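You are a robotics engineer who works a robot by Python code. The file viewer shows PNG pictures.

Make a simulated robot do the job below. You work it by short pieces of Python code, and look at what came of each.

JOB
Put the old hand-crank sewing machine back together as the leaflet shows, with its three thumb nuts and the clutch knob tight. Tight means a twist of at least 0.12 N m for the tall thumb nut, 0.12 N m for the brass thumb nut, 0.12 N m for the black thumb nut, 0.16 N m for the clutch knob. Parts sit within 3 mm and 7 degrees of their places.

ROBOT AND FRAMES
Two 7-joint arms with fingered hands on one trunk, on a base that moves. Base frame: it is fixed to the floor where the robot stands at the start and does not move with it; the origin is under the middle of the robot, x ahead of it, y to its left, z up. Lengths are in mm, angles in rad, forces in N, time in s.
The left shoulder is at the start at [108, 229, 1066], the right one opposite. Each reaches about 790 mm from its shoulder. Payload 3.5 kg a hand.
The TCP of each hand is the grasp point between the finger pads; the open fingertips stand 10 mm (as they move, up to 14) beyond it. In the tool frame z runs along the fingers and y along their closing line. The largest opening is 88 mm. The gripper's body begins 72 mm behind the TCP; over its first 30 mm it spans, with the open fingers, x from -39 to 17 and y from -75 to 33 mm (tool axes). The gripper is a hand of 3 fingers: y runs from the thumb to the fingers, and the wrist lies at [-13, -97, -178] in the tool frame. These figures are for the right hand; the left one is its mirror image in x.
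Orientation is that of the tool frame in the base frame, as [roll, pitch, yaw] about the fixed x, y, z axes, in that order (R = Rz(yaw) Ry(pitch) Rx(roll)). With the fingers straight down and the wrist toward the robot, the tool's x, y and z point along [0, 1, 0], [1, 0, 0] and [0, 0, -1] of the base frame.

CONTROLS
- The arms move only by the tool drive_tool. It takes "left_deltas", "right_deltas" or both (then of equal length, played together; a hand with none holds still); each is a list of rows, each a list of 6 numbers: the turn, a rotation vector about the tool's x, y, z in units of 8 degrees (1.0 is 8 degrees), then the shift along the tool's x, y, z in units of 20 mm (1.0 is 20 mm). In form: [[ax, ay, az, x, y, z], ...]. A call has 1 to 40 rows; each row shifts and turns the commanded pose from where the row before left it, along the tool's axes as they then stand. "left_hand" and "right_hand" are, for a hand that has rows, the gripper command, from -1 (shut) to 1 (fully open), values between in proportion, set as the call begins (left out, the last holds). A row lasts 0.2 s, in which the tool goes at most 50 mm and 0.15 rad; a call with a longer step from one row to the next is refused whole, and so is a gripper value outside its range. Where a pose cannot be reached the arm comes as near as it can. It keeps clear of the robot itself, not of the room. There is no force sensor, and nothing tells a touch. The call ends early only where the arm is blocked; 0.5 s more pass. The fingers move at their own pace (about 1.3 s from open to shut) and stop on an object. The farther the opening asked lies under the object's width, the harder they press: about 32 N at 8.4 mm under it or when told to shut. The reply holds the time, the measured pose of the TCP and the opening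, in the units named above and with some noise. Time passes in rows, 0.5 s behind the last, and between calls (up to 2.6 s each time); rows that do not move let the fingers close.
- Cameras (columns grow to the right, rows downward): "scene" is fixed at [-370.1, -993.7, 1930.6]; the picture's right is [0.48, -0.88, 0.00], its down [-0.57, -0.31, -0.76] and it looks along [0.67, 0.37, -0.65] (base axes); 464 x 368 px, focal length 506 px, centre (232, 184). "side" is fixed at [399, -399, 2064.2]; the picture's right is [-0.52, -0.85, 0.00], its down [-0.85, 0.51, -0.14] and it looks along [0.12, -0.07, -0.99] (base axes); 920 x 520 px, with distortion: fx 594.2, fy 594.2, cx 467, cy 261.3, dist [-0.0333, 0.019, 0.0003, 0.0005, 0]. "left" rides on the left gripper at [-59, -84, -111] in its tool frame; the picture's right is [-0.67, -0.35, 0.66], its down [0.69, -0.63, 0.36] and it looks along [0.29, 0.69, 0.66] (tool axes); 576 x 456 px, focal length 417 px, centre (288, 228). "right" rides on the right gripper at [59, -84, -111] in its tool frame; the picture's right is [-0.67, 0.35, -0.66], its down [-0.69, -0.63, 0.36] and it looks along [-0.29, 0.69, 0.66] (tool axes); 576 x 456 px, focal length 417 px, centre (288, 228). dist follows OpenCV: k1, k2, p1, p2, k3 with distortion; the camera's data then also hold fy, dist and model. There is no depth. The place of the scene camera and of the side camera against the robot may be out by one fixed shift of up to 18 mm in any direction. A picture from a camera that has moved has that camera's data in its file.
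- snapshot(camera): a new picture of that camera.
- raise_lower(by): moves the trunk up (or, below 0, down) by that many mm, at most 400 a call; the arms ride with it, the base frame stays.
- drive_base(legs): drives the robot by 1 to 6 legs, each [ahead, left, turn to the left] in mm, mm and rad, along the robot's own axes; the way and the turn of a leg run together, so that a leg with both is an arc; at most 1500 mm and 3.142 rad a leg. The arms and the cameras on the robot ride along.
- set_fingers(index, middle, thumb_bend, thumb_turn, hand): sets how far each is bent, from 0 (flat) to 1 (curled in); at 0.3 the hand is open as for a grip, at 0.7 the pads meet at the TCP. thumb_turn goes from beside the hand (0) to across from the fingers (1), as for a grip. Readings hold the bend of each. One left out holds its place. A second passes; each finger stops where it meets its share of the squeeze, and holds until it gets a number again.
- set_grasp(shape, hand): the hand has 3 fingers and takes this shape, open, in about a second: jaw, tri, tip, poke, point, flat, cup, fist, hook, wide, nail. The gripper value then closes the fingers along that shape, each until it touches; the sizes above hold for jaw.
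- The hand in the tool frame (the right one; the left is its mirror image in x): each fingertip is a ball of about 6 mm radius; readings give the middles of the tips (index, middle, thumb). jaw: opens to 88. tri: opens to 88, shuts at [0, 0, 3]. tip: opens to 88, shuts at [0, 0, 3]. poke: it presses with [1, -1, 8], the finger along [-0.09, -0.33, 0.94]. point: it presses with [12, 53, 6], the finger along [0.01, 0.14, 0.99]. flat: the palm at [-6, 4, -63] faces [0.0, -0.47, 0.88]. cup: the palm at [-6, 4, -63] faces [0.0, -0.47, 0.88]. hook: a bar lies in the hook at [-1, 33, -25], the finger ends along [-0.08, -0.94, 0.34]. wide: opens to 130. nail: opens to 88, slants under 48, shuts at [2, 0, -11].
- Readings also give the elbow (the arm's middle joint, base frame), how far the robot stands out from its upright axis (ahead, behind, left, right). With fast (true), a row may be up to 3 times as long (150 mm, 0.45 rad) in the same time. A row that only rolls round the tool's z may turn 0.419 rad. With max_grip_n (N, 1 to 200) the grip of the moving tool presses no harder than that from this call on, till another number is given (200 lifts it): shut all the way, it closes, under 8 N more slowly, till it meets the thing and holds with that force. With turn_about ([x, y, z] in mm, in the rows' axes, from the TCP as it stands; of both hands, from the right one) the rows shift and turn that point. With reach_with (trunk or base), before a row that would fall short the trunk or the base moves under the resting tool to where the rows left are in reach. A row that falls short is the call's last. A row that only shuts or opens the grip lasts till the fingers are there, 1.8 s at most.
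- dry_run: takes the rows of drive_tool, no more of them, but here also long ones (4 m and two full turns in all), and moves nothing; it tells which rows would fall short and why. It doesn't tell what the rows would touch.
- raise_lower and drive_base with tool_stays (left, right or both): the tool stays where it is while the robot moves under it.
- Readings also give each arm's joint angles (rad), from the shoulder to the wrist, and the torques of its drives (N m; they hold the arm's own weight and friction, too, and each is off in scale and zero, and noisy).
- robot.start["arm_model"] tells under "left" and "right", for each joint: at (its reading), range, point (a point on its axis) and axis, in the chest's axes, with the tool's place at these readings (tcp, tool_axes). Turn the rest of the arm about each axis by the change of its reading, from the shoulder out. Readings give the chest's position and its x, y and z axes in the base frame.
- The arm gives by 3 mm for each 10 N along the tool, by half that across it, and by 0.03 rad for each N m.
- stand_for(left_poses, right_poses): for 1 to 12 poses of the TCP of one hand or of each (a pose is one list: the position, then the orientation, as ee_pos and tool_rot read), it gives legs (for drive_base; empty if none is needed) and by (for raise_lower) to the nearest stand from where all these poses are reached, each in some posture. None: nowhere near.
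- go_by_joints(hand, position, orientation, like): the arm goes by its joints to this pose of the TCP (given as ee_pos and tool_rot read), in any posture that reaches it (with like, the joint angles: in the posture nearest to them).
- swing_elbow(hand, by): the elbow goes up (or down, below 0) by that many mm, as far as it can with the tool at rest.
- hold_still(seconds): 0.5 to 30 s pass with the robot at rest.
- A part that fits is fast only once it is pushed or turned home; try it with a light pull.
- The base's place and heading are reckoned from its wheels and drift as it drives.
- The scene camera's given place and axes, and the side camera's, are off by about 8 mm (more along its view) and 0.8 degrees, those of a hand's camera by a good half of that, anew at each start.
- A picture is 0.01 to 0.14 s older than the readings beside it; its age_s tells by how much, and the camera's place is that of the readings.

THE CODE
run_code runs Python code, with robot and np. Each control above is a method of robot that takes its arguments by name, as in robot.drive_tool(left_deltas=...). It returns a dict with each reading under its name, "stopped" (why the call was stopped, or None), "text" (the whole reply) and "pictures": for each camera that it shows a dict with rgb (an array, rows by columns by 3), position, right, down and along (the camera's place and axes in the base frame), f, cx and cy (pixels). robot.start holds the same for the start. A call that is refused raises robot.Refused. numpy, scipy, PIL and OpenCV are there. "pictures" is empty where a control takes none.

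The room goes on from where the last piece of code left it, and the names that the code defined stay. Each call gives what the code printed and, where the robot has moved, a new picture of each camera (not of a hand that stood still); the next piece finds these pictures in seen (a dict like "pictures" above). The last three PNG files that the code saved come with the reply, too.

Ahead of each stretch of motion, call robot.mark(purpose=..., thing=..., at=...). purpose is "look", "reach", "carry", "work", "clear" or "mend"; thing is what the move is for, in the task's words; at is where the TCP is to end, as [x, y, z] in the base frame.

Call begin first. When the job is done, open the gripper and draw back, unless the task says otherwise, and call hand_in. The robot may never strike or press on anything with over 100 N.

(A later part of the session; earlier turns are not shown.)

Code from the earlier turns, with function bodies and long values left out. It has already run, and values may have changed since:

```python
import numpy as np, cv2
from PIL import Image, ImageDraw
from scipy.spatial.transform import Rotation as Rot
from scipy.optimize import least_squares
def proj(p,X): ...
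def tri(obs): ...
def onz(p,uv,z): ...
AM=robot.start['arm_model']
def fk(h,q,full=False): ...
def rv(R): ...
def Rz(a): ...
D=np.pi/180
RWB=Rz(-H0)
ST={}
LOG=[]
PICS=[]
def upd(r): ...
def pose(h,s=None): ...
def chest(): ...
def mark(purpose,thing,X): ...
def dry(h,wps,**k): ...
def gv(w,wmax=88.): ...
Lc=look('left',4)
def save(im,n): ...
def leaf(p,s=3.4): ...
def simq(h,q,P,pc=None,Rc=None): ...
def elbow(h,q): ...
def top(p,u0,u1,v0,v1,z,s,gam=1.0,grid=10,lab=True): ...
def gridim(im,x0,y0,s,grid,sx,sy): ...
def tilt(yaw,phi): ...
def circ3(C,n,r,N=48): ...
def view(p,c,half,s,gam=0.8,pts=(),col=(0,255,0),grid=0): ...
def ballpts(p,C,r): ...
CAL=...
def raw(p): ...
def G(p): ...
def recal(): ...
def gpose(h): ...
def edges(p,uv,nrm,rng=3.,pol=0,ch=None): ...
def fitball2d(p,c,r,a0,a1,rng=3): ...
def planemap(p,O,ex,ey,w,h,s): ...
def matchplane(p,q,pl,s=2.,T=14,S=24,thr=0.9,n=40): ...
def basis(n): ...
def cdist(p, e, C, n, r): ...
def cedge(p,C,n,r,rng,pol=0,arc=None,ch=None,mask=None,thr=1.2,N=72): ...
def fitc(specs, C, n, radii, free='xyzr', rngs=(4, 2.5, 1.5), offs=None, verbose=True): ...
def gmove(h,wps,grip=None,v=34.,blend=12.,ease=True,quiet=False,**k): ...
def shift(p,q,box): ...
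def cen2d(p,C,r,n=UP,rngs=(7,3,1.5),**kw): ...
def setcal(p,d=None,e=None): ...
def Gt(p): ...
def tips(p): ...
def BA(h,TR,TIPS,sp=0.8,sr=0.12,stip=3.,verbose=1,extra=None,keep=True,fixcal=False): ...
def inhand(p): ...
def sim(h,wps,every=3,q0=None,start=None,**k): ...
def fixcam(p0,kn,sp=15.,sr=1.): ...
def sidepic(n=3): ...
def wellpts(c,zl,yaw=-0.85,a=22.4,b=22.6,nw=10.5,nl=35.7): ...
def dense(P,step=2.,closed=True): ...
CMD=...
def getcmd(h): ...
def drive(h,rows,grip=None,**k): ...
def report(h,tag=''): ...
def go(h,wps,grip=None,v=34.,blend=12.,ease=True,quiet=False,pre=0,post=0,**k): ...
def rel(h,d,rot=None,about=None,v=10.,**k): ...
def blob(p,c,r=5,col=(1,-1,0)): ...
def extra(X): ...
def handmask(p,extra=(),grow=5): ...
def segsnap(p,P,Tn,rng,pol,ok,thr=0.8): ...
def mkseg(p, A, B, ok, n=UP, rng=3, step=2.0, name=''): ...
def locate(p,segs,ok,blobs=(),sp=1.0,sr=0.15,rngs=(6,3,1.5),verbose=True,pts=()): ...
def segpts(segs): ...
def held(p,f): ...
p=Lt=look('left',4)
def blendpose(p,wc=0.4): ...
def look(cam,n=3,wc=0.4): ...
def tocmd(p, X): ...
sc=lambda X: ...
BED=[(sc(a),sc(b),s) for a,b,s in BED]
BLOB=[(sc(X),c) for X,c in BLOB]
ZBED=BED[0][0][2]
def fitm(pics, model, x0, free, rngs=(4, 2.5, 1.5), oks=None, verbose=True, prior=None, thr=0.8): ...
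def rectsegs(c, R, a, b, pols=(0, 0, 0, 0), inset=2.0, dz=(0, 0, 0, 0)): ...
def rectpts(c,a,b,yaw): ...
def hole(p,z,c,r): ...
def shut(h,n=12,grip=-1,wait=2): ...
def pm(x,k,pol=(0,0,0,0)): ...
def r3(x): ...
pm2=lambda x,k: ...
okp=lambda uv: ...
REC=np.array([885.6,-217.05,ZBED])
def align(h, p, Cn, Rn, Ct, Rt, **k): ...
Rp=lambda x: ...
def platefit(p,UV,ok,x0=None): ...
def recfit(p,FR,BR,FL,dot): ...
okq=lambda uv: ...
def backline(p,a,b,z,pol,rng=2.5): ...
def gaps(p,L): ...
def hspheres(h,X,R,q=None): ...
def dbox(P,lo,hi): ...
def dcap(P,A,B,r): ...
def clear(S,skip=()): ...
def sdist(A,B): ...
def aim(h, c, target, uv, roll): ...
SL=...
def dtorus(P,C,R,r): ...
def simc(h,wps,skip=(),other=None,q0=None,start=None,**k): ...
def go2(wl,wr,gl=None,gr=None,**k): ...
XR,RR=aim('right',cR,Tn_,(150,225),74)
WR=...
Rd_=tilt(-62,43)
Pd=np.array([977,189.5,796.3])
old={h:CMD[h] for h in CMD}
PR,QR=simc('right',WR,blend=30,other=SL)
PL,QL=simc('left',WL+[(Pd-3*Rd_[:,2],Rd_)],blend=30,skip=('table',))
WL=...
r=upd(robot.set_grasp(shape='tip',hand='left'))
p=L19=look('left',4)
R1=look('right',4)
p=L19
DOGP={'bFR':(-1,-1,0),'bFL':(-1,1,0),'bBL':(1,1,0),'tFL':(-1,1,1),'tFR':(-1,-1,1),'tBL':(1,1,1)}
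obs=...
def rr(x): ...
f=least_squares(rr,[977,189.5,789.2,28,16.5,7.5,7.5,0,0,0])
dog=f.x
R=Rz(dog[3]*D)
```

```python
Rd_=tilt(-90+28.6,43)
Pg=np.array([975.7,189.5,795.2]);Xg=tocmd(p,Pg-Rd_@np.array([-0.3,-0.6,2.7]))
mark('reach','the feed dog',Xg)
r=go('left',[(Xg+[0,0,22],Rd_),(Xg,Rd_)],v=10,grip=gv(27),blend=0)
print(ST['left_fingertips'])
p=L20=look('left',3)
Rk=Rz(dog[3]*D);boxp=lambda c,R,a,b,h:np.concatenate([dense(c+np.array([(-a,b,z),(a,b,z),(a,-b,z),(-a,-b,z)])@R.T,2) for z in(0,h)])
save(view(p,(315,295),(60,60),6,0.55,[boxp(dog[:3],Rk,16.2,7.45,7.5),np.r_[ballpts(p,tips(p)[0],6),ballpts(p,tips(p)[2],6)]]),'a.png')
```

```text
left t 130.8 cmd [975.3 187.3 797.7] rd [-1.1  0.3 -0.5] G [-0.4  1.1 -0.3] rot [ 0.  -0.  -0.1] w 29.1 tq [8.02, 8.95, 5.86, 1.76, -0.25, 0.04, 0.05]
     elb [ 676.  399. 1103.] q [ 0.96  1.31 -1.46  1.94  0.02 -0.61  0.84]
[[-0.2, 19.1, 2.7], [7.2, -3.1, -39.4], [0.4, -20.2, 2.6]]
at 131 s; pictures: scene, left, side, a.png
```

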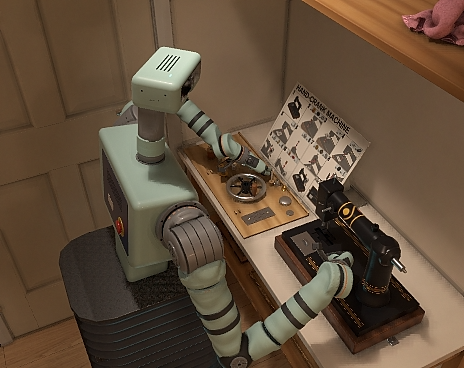

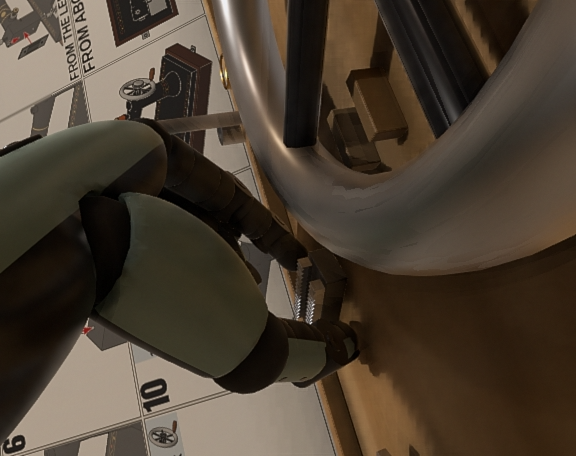

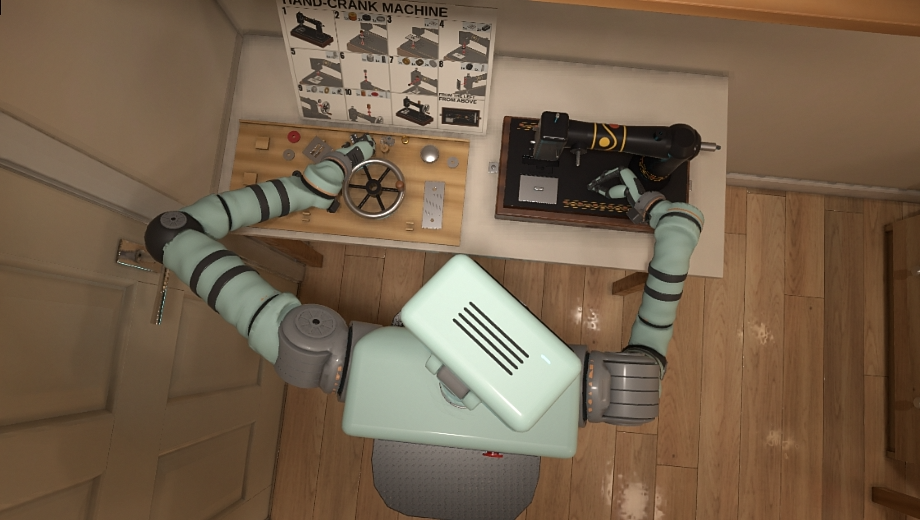

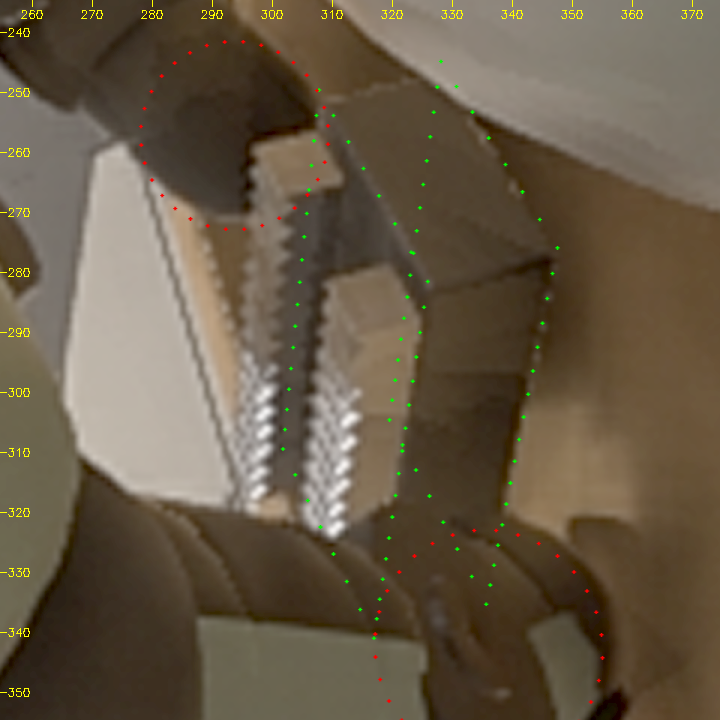

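```python
r=shut('left',12)
mark('carry','the feed dog to its pocket',(925,-218,872))
r=rel('left',(0,0,45),v=14)
p=L21=look('left',3)
save(np.hstack([view(p,(320,290),(60,60),6,0.55),view(R1,(155,235),(72,72),5,0.4)]),'a.png')
```

```text
width 12.7 [[1.1, 12.2, 3.0], [6.2, -3.2, -44.0], [-0.5, -9.9, 1.6]] t 132.5
left t 134.1 cmd [975.3 187.3 842.7] rd [ 1.6  0.8 -0.1] G [ 1.5  0.8 -0.7] rot [ 0.   0.  -0.2] w 12.9 tq [8.31, 8.25, 6.17, 1.25, -0.4, 0.06, 0.02]
     elb [ 674.  406. 1137.] q [ 1.07  1.4  -1.49  2.04  0.18 -0.63  0.77]
at 134 s; pictures: scene, left, side, a.png
```

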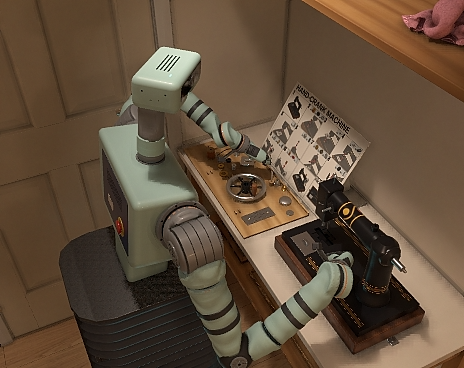

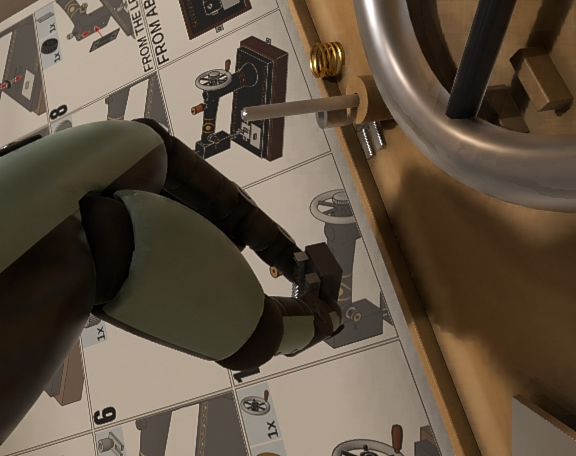

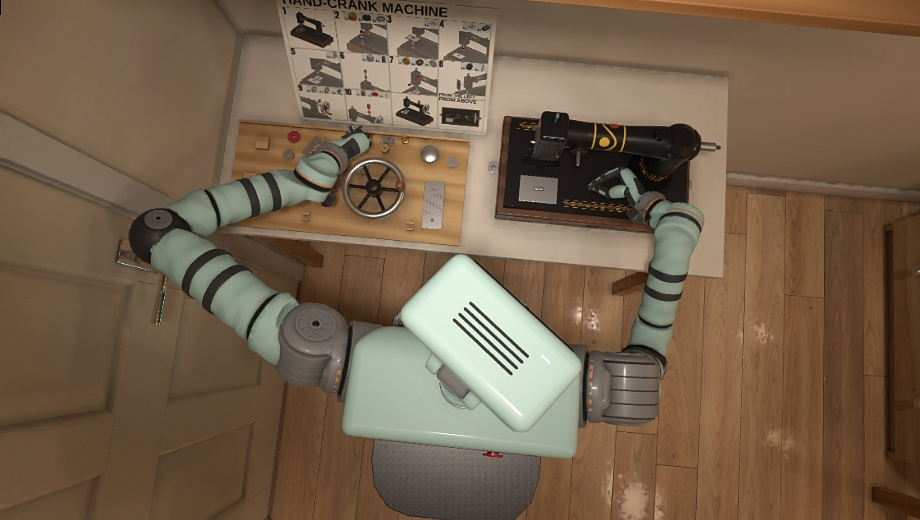

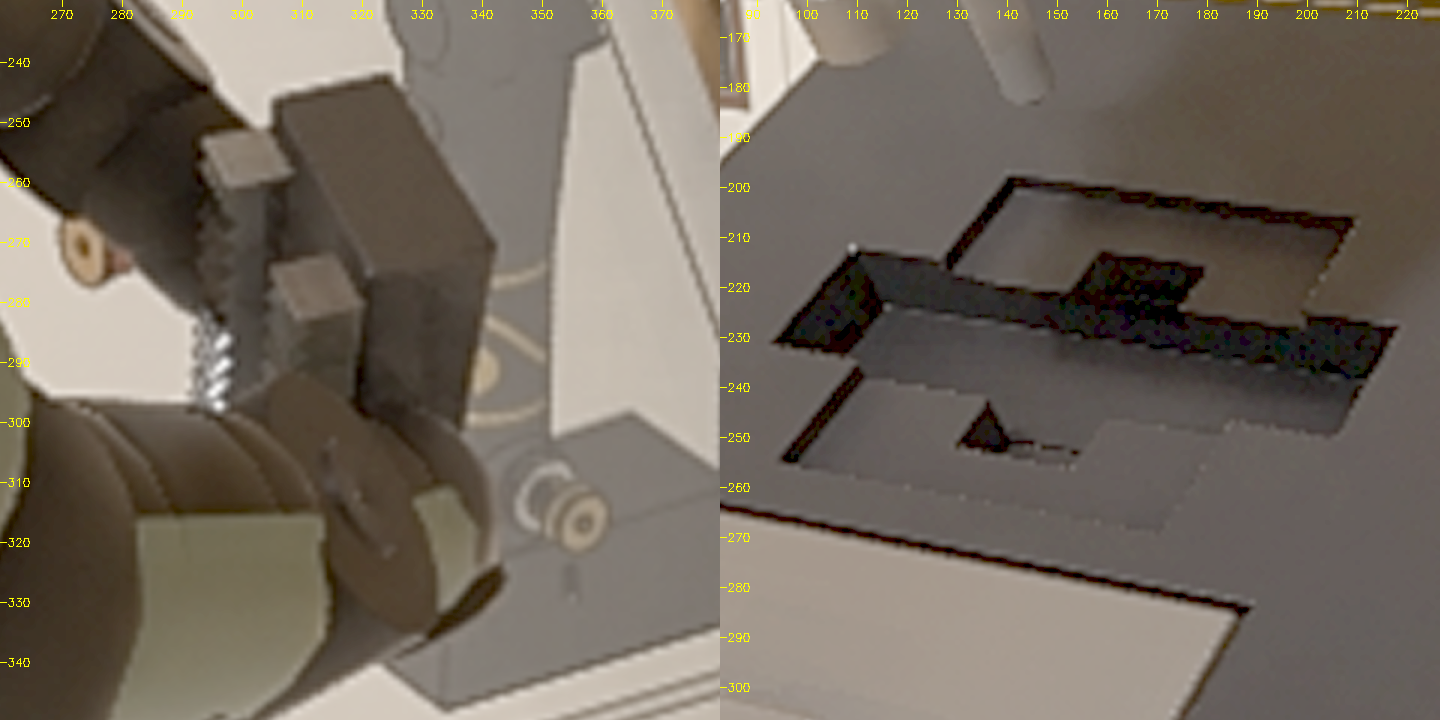

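```python
RC=rectpts(REC,28.95,41.4,-0.55)
knR=[(RC[3],(128.7,387.3)),(RC[2],(189,283.5)),(RC[1],(65,260))]+[(BLOB[i][0],blob(R1,uv,r=9)) for i,uv in enumerate([(170,384),(236.7,403),(311,423.5)])]+\
 [(sc((1035.6,-148.6,855.6)),(135,139)),(sc((1022.8,-171.1,855.8)),blob(R1,(151.7,150.7),r=4)),(np.array([958.5,-217.9,884.3]),(144,180.3)),(np.array([942,-218.7,904.6]),(110.3,171.3))]
def pnp(p,kn,sp=6.,sr=0.8,sig=0.5):
    sc_=np.r_[[sp]*3,[sr]*3]
    def res(x):
        setcal(p,e=x*sc_);o=np.concatenate([proj(p,X)-uv for X,uv in kn])/sig;return np.r_[np.sign(o)*np.sqrt(2*(np.sqrt(1+o*o)-1)),x]
    f=least_squares(res,np.zeros(6));p['e']=f.x*sc_;setcal(p);print('e',p['e'],[(proj(p,X)-uv).round(1).tolist() for X,uv in kn]);return p['e']
e=pnp(R1,knR)
print(R1['position'])
for nm,uv,z in[('nBL',(140.5,197.5),0),('nBR',(209.6,205.8),0),('nFL',(94.3,254.7),0),('nFR',(170.5,268.7),0),('sBL',(109,212),0),('sBR',(218.3,227.7),0),('sFL',(93,231),0),('sFR',(206,249.5),0),
   ('pBL',(158.7,213),-2.6),('pBR',(179.5,215.7),-2.6),('pFL',(130,252),-2.6),('pFR',(153,256),-2.6),('pmL',(136.5,242.5),-2.6),('floor sBL',(115.5,223),-10),('floor sBL',(115.5,223),-9)]:
    print(nm,onz(R1,uv,ZBED+z).round(1),end='; ')
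```

```text
e [ 5.19 -0.02 -7.5   0.85  0.05  0.11] [[-0.5, 0.9], [-1.7, 0.7], [-0.3, 0.7], [0.7, -0.0], [0.2, -0.2], [-0.1, -0.5], [0.7, -0.3], [0.2, -0.1], [-0.5, 0.1], [3.5, -0.9]]
[ 808.21 -370.57 1024.83]
nBL [ 973.8 -192.9  854.2]; nBR [ 973.7 -244.7  854.2]; nFL [ 922.6 -191.8  854.2]; nFR [ 922.  -244.1  854.2]; sBL [ 957.4 -178.6  854.2]; sBR [ 956.4 -258.4  854.2]; sFL [ 940.  -178.3  854.2]; sFR [ 938.9 -258.3  854.2]; pBL [ 964.4 -211.4  851.6]; pBR [ 964.4 -226.8  851.6]; pFL [ 930.5 -210.8  851.6]; pFR [ 930.4 -226.9  851.6]; pmL [ 938.2 -210.6  851.6]; floor sBL [ 957.2 -178.8  844.2]; floor sBL [ 956.4 -179.8  845.2];
at 134 s; pictures: none, as the robot has not moved
```

```python
CAL['right']=e.copy();R1['e']=np.zeros(6);setcal(R1)
NC=np.array([947.9,-218.5,ZBED]);Rn_=tilt(-90.5,43)
tipo=np.array([0.3,0.5,2.3])
Xh=np.array([947.3,-218.8,864.2])-Rn_@tipo
W=[((973,180,875),Rd_),((968,120,910),tilt(-70,43)),((930,-20,915),tilt(-85,43)),((885,-150,900),Rn_),((893,-217,882),Rn_),((925,-218,870),Rn_),(Xh,Rn_)]
_=simc('left',W,blend=15,skip=('table','bed'))
mark('carry','the feed dog to its pocket',Xh)
r=go('left',W,blend=15,v=30)
p=L22=look('left',4)
def rlook(ref,n=4):
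    p=look('right',n);p['pos0'],p['R0'],p['e']=ref['pos0'],ref['R0'],ref['e'];return setcal(p)
R2=rlook(R1);print(shift(R1,R2,(150,365,330,440)))
pk=dense(rectpts(NC+[0,0,-3],17,7.9,-0.5),2);nr=dense(rectpts(NC,25.8,25.8,-0.5),3)
save(np.hstack([view(p,(335,290),(70,80),5.5,0.42,[pk,nr]),view(R2,(155,222),(70,80),5.5,0.42,[pk,nr])]),'a.png')
```

```text
left rows 18 maxerr 0.0 dq 0.11 margin [1.5  0.83 1.   0.27 2.25 1.72 2.24] q [ 1.46  0.43 -1.57  1.71  0.59 -0.91  0.58] elb [ 825.  153. 1093.]
   clear [(26.6, 'pin', 2, 0), (34.1, 'door', 19, 1), (4.5, 'head', 8, 17)] 
left t 139.1 cmd [ 945.5 -218.3  865.7] rd [ 0.4 -0.2 -2.6] G [ 0.3  1.  -2.5] rot [0.1 0.1 0.2] w 12.9 tq [11.47, 3.48, 7.02, 1.8, -0.42, 0.09, 0.02]
     elb [ 822.  153. 1092.] q [ 1.46  0.43 -1.56  1.72  0.59 -0.92  0.58]
(array([-2.81, -0.97]), 0.9977217939031345)
at 139 s; pictures: scene, left, side, a.png
```

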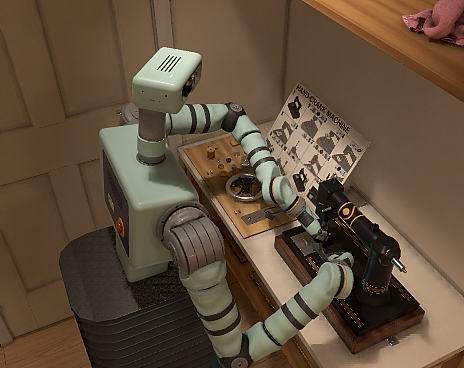

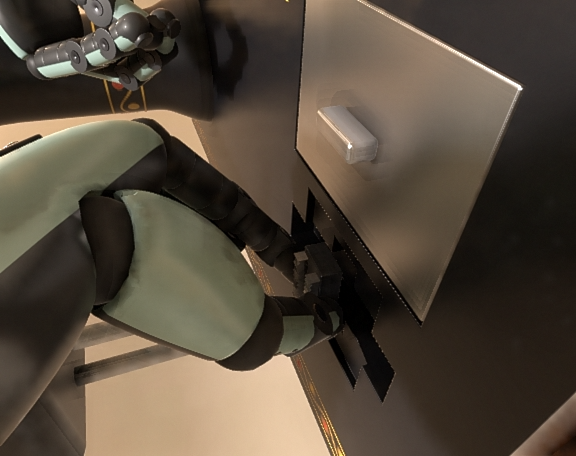

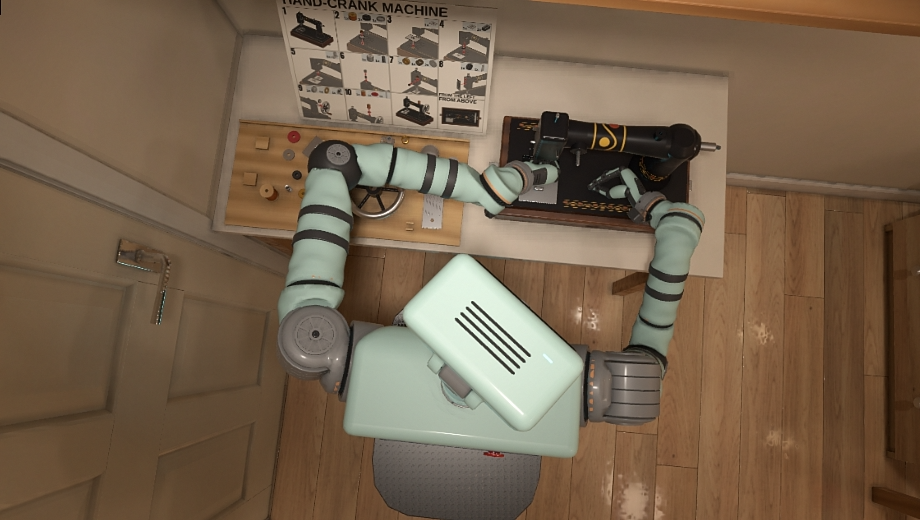

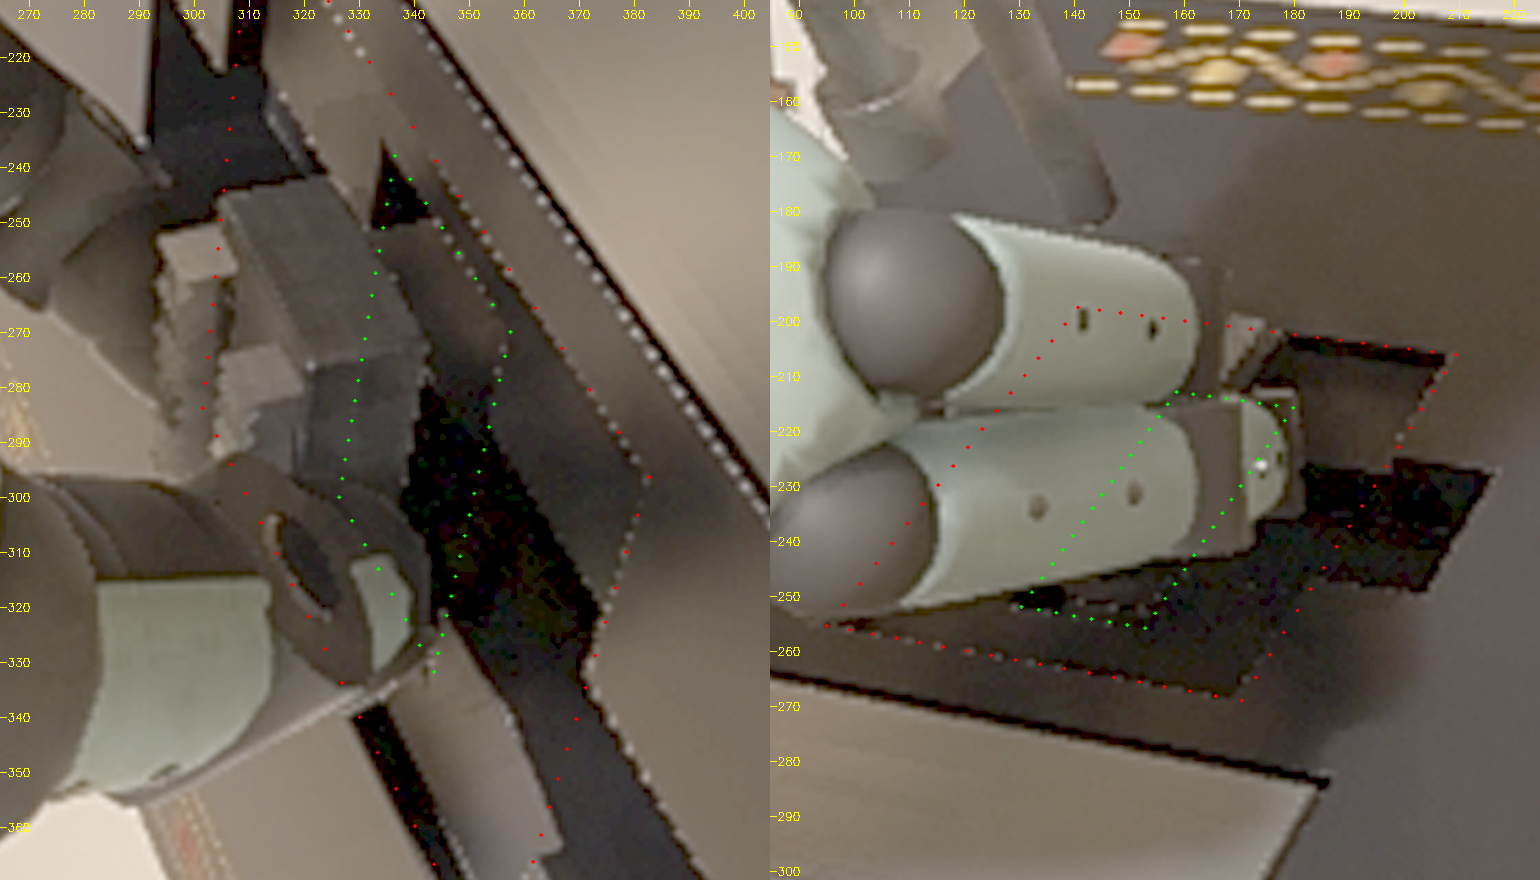

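```python
def gravfit(h,logs):
    A=[];Y=[]
    for s in logs:
        A.append(gravreg(h,s));Y.append(s[h+'_joint torques'])
    A=np.array(A);Y=np.array(Y);w=np.ones(Y.shape)/np.array([.4,.4,.3,.3,.08,.08,.03]);w0=w.copy();sca=np.ones(7)
    for it in range(12):
        M=A.copy();M[:,:,:-7]*=sca[None,:,None]
        th=np.linalg.lstsq(np.r_[(M*w[...,None]).reshape(-1,M.shape[2]),0.05*np.eye(M.shape[2])],np.r_[(Y*w).ravel(),np.zeros(M.shape[2])],rcond=None)[0]
        r=Y-M@th;bad=np.sqrt(np.mean((r*w0)**2,1));w=w0/np.maximum(1,bad/1.0)[:,None]**2
    return th,r
def gravreg(h,s):
    q=np.array(s[h+'_joint angles']);X,R,P,A=fk(h,q,True);g=np.array(s['chest axes'])@np.array([0,0,-9.81]);M=np.zeros((7,7*4+7));m=AM[h];Rl=np.eye(3)
    for j in range(7):
        a=np.array(m['axis'][j]);Rl=Rl@Rot.from_rotvec(a/np.linalg.norm(a)*(q[j]-m['at'][j])).as_matrix()
        for i in range(j+1):
            M[i,4*j]=-A[i]@np.cross((P[j]-P[i])/1000,g)
            for k in range(3): M[i,4*j+1+k]=-A[i]@np.cross(Rl[:,k]*0.1,g)
    M[:,-7:]=np.eye(7);return M
GRAV={}
GRAV['left'],rres=gravfit('left',LOG);print(np.median(np.abs(rres),0))
def force(h,s=None):
    s=s or ST;r=np.array(s[h+'_joint torques'])-gravreg(h,s)@GRAV[h];X,R,P,A=fk(h,np.array(s[h+'_joint angles']),True);Rc=RWB@np.array(s['chest axes']).T
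    J=np.cross(A,(X-P)/1000);w=1/np.array([.4,.4,.3,.3,.08,.08,.04]);F=-np.linalg.lstsq(J*w[:,None],r*w,rcond=None)[0];return (Rc@F).round(1),r.round(2)
for s in LOG[-14:]: print(s['clock'],*force('left',s))
save(np.hstack([view(L22,c,24,8,0.45) for c in((515,92),(415,318),(300,165),(375,385))]),'a.png')
```

```text
[0.3  0.56 0.16 0.19 0.05 0.04 0.02]
112.7 [-1.4  0.5  7.3] [-2.12 -0.43 -2.35  0.24  0.39  0.42 -0.02]
113.7 [0.  0.8 0.2] [ 0.38 -0.69 -0.1  -0.01 -0.03  0.04  0.05]
115.4 [1.3 1.1 7. ] [-2.16 -2.54 -1.93  0.83  0.76  0.69 -0.02]
117.5 [ 0.2 -0.8 -1. ] [ 0.53  0.37  0.04  0.01 -0.   -0.09 -0.02]
118.4 [-1.   2.7  5.2] [-1.41 -1.85 -1.06 -0.43  0.09  0.41 -0.01]
119.6 [-0.1 -0.2 -0.3] [ 0.42  0.2  -0.1  -0.1  -0.   -0.05  0.02]
120.9 [0.2 0.4 0.1] [ 0.3  -0.89  0.02 -0.29  0.02  0.04 -0.02]
123.1 [ 0.4 -0.3 -0.6] [ 0.11  0.02  0.06  0.18  0.06 -0.04  0.03]
127.9 [ 2.6 -0.9 -1.8] [-0.52  0.76 -0.03  0.3   0.02 -0.02  0.03]
128.8 [ 1.5 -0.7 -0.7] [-0.27  0.77 -0.23 -0.1   0.05  0.04  0.01]
130.8 [ 2.5 -1.2 -1.8] [-0.47  1.36  0.07 -0.17  0.05  0.06  0.02]
132.5 [ 1.  -0.6 -0.9] [-0.2   0.59  0.08 -0.08  0.01 -0.   -0.  ]
134.1 [ 0.7 -0.6 -1.1] [-0.15  1.04  0.21 -0.34 -0.1   0.05 -0.01]
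139.1 [-0.4  0.4  0.2] [-0.58  0.11  0.2   0.04 -0.08  0.01 -0.01]
at 139 s; pictures: a.png
```

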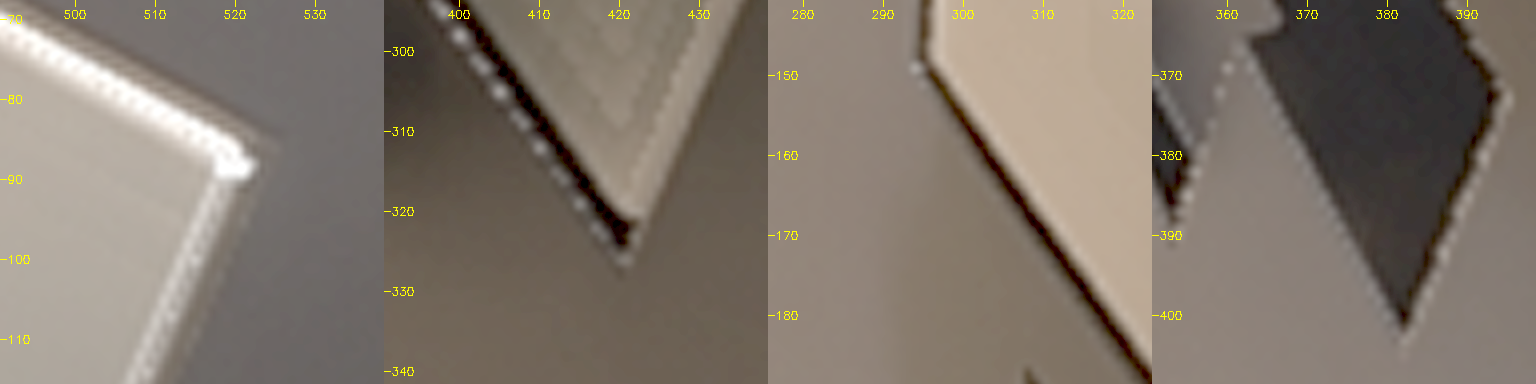

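```python
def report(h,tag=''):
    X,R=CMD[h];Xr,Rr=pose(h);Xg,Rg=gpose(h)
    print(tag or h,'t',ST['clock'],'cmd',X.round(1),'rd',(Xr-X).round(1),'G',(Xg-X).round(1),'rot',((rv(Rr@R.T)+rv(Rg@R.T))/2/D).round(1),'w',ST[h+'_width'],*(('F',force(h)[0],'t567',force(h)[1][4:]) if h in GRAV else ('tq',ST[h+'_joint torques'])))
NRc=rectpts(NC,25.85,25.85,-0.5);SLc=rectpts(NC,9.2,39.9,-0.5);PKc=rectpts(NC+[0,0,-3],17,7.9,-0.5)   # FL,BL,BR,FR
knL=[(RC[0],(525.5,84.8)),(RC[1],(420.7,326)),(RC[2],(294.3,149)),(SLc[1],(382.3,402.8)),(SLc[0],(394.8,372)),(NRc[1],(353.3,390)),(NRc[0],(381.5,297.5)),(PKc[3],(334.5,235)),(PKc[0],(357,269)),(NRc[3],(308.7,186.5)),(SLc[3],(292.5,201))]
pnp(L22,knL,sp=1,sr=0.15);print(Gt(L22)[0]-L22['cmd'][0])
def track(p,ref,pts,T=9,S=8,thr=0.8):
    a=cv2.cvtColor(ref['rgb'],cv2.COLOR_RGB2GRAY).astype(np.float32)**0.6;b=cv2.cvtColor(p['rgb'],cv2.COLOR_RGB2GRAY).astype(np.float32)**0.6;out=[]
    for X in pts:
        uv=proj(ref,X);u0=proj(p,X)
        if min(uv.min(),u0.min())<T+S+2 or max(uv[0],u0[0])>573-T-S or max(uv[1],u0[1])>453-T-S: continue
        t=cv2.getRectSubPix(a,(2*T+1,)*2,tuple(map(float,uv)));w=cv2.getRectSubPix(b,(2*(T+S)+1,)*2,tuple(map(float,u0)))
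        r=cv2.matchTemplate(w,t,cv2.TM_CCOEFF_NORMED);j,i=np.unravel_index(r.argmax(),r.shape)
        if r[j,i]<thr or not(0<i<2*S and 0<j<2*S): continue
        dx=0.5*(r[j,i-1]-r[j,i+1])/(r[j,i-1]-2*r[j,i]+r[j,i+1]);dy=0.5*(r[j-1,i]-r[j+1,i])/(r[j-1,i]-2*r[j,i]+r[j+1,i])
        out.append((np.array(X),u0+[i-S+dx,j-S+dy]))
    return out
RPTS=[RC[3],RC[2],BLOB[0][0],BLOB[1][0],BLOB[2][0],SLc[2],NRc[2],NRc[3],SLc[3]]+[onz(R1,uv,ZBED) for uv in[(151.7,150.7),(188,154),(228,157),(271,161),(316,165)]]
def rlook(ref,pts,n=4):
    p=look('right',n);p['pos0'],p['R0'],p['e']=ref['pos0'],ref['R0'],ref['e'];setcal(p)
    kn=track(p,ref,pts);sc_=np.r_[[1.]*3,[0.15]*3];e0=ref['e']
    def res(x):
        setcal(p,e=e0+x*sc_);o=np.concatenate([proj(p,X)-uv for X,uv in kn])/0.25;return np.r_[np.sign(o)*np.sqrt(np.log1p(o*o)),x]
    f=least_squares(res,np.zeros(6));p['e']=e0+f.x*sc_;setcal(p);print('rlook n',len(kn),'de',(f.x*sc_).round(2),'med',(0.25*np.median(np.abs(f.fun[:-6]))).round(2));return p
R2=rlook(R1,RPTS)
def dogfit(obs,x0):
    def rr(x):
        o=[]
        for q,k,uv in obs: o+=list((proj(q,x[:3]+Rp(x)@np.array(k))-uv)/0.5)
        return np.r_[o,(x[3:6]-[0,0,-0.5])/4]
    f=least_squares(rr,np.r_[x0,0,0,0],loss='soft_l1');print(f.x,(f.fun[:-3]*0.5).round(1));return f.x
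a,b=16.2,7.45
obs=[(L22,(-a,-b,0),(324,241.3)),(L22,(-a,b,0),(342.7,272)),(L22,(-a,b,7.5),(321,276)),(L22,(-a,-b,7.5),(304.8,245.3)),(L22,(-14,b,11),(311,283.5)),(L22,(-14,-b,11),(293.5,252))]
xd=dogfit(obs,[947,-218,856])
save(np.hstack([view(L22,(320,285),(45,50),8,0.42,[boxp(xd[:3],Rp(xd),a,b,7.5)]),view(R2,(170,210),(45,50),8,0.42,[[xd[:3]+Rp(xd)@k for k in np.array([(a,-b,0),(a,-b,7.5),(14,-b,11),(14,-3,11),(14,3,11),(14,b,11),(-a,-b,0)])]])]),'a.png')
```

```text
e [ 0.98  0.56  0.89 -0.03  0.1  -0.08] [[0.2, 0.0], [1.2, 0.7], [0.7, -0.2], [-0.2, 0.2], [0.0, -0.4], [0.0, -1.5], [-0.8, -2.6], [0.0, 1.5], [-1.5, -0.5], [-0.2, 1.2], [-0.0, 0.4]]
[ 1.15  0.14 -2.34]
rlook n 11 de [ 1.04  0.54 -0.27 -0.07 -0.04  0.  ] med 0.05
[ 949.17 -219.76  855.17    0.22   -2.23   -0.45] [ 0.1  0.1 -0.  -0.3  0.5  0.4 -0.7  0.  -0.5 -0.1  0.5 -0.1]
at 139 s; pictures: a.png
```

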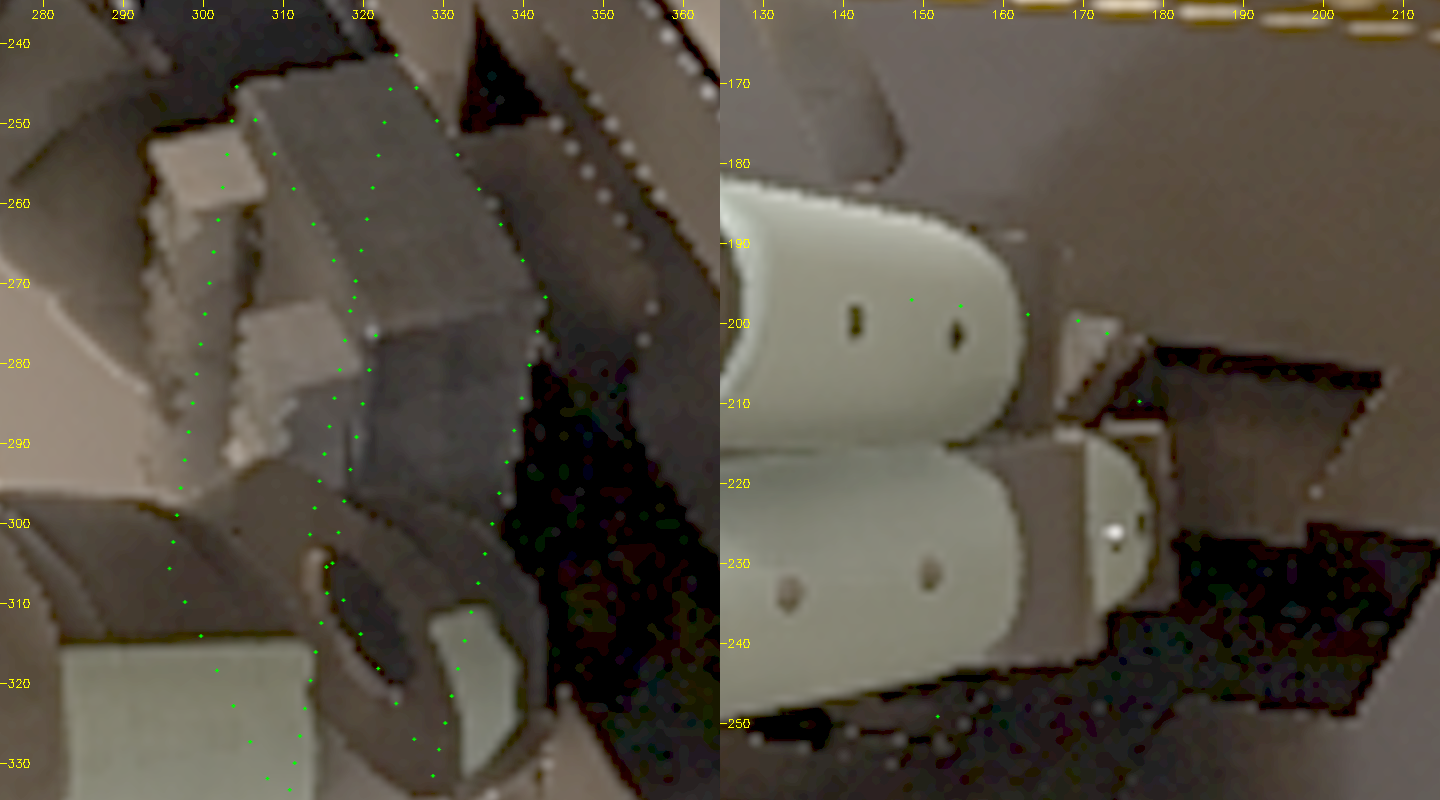

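```python
import inspect
pl=look('left',4);pr=rlook(R1,RPTS)
print(pl['id'],pr['id'],CMD['left'][0],PKc,xd)
print(RPTS)
a=view(pl,(330,230),(110,80),4);b=view(pr,proj(pr,NC if len(NC)==3 else np.r_[NC,852]),(110,80),4)
Image.fromarray(a).save('a.png');Image.fromarray(b).save('b.png')
Image.fromarray(np.hstack([pl['rgb'],pr['rgb']])).save('c.png')
print(force('left'))
```

```text
rlook n 11 de [ 1.04  0.54 -0.28 -0.08 -0.04  0.01] med 0.07
59 60 [ 945.52 -218.28  865.68] [[ 930.97 -210.45  851.15]
 [ 964.97 -210.75  851.15]
 [ 964.83 -226.55  851.15]
 [ 930.83 -226.25  851.15]] [ 949.17 -219.76  855.17    0.22   -2.23   -0.45]
[array([ 856.25, -258.17,  854.15]), array([ 914.15, -258.73,  854.15]), array([ 862.5 , -276.28,  854.15]), array([ 862.21, -308.19,  854.15]), array([ 861.93, -340.29,  854.15]), array([ 956.75, -258.48,  854.15]), array([ 973.52, -244.57,  854.15]), array([ 921.83, -244.12,  854.15]), array([ 938.35, -258.32,  854.15]), array([1024.57, -172.1 ,  854.15]), array([1024.  , -203.86,  854.15]), array([1024.15, -236.39,  854.15]), array([1023.44, -269.51,  854.15]), array([1022.94, -301.8 ,  854.15])]
(array([-0.4,  0.4,  0.2]), array([-0.58,  0.11,  0.2 ,  0.04, -0.08,  0.01, -0.01]))
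at 139 s; pictures: a.png, b.png, c.png
```

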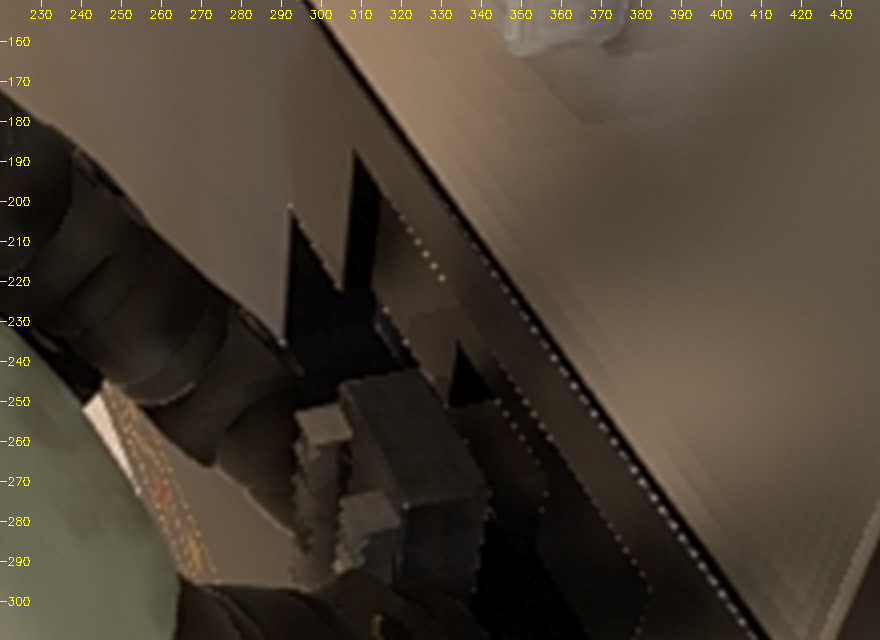

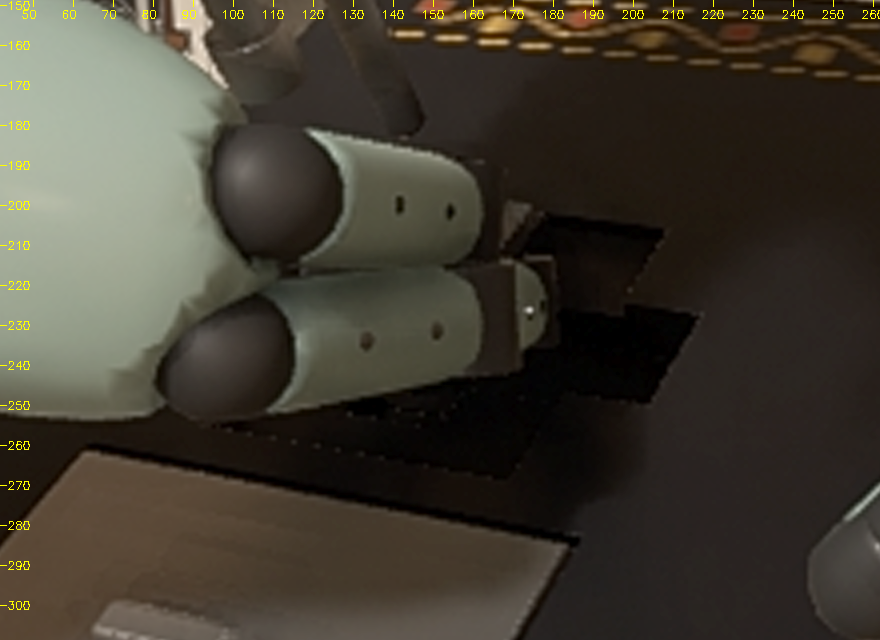

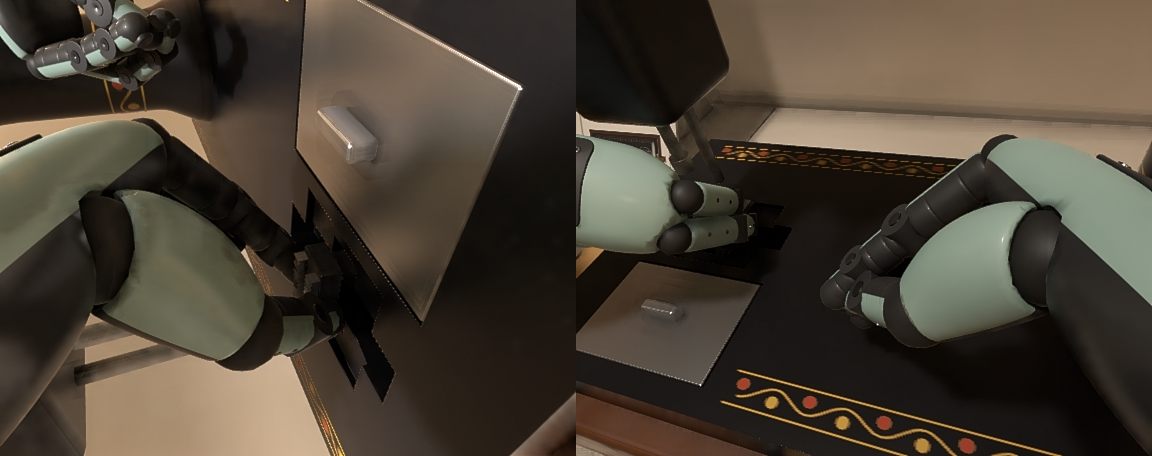

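```python
mark('carry','feed dog',(945.5,-217,852.5))
X,R=CMD['left']
go('left',[(X+[-1.1,1.1,-2.5],R),(X+[-1.1,1.1,-7],R)],v=2.5,blend=1)
pl=look('left',4);pr=rlook(R1,RPTS)
a=view(pl,(330,290),(110,80),4,gam=0.6);b=view(pr,(160,230),(110,80),4,gam=0.6)
Image.fromarray(a).save('a.png');Image.fromarray(b).save('b.png')
```

```text
left t 140.5 cmd [ 944.4 -217.2  858.7] rd [ 2.  -0.6  1.2] G [ 1.2 -0.5  1.4] rot [-0.  -0.   0.1] w 12.9 F [0.3 1.  6.5] t567 [0.74 0.17 0.1 ]
rlook n 8 de [ 0.95  0.28 -0.47  0.04  0.01  0.  ] med 0.05
at 140 s; pictures: scene, left, side, a.png, b.png
```

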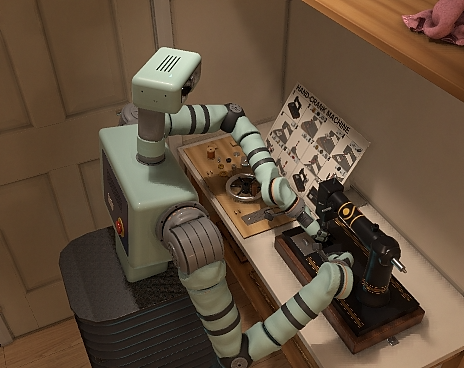

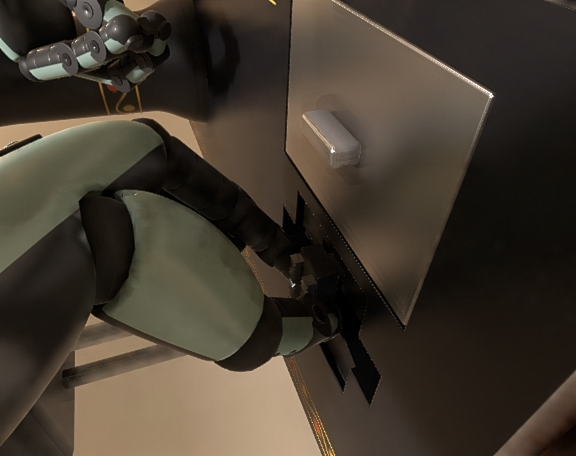

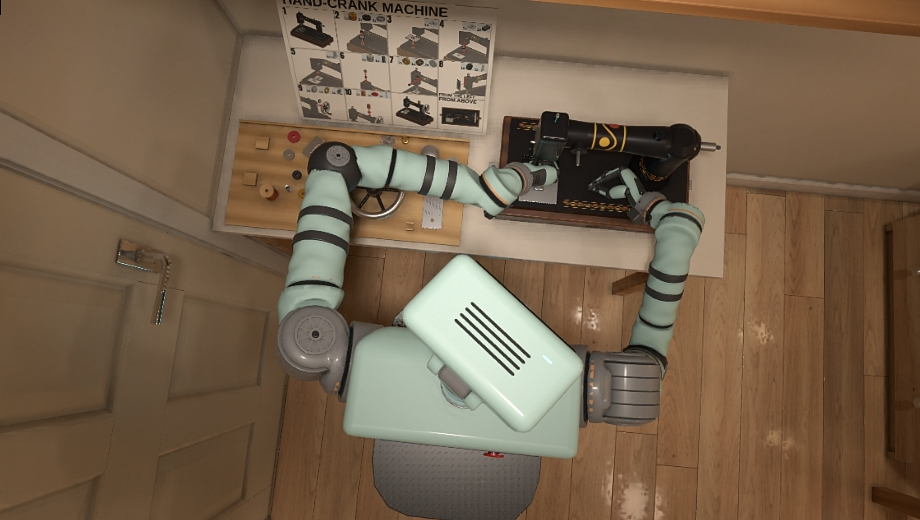

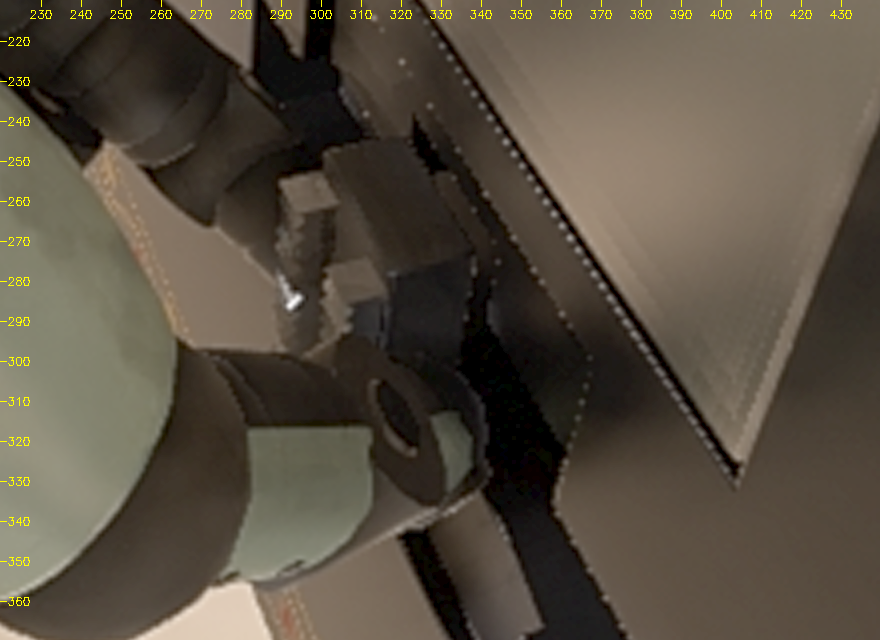

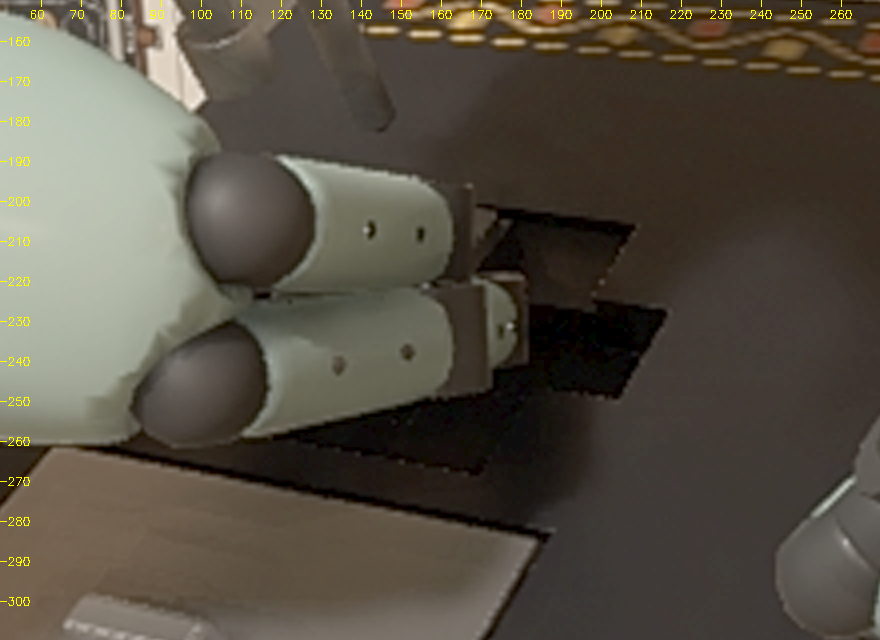

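```python
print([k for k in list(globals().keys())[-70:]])
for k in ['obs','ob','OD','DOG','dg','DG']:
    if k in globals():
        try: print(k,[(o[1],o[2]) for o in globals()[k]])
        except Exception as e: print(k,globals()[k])
print(NRc,SLc)
p=pl
locate(p,BED,handmask(p),BLOB)
a=view(p,(322,275),(50,50),9,gam=0.55)
b=view(PICS[59],(322,275),(50,50),9,gam=0.55)
Image.fromarray(a).save('a.png');Image.fromarray(b).save('b.png')
```

```text
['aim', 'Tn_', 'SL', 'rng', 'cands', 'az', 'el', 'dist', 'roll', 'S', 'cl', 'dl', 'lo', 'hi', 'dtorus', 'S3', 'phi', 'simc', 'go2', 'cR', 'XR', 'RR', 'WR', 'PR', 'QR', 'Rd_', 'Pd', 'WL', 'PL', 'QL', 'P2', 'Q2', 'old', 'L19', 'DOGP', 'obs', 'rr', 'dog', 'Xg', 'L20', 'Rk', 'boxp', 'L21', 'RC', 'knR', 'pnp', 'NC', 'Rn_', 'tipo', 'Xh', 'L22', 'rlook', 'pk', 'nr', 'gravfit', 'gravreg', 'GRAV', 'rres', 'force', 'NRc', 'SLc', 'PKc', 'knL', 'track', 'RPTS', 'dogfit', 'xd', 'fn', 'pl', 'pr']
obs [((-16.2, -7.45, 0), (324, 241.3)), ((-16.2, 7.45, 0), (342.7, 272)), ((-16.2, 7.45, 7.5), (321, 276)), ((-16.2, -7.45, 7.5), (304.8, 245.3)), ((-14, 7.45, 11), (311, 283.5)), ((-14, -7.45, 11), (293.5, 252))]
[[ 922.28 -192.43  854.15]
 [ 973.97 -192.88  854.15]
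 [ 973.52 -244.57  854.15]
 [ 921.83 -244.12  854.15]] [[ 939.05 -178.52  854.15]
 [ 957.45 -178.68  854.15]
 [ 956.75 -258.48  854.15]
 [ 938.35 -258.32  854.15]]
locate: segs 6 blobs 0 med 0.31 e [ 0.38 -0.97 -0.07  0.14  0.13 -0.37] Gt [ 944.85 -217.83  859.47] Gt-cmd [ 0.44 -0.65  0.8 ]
at 140 s; pictures: a.png, b.png
```

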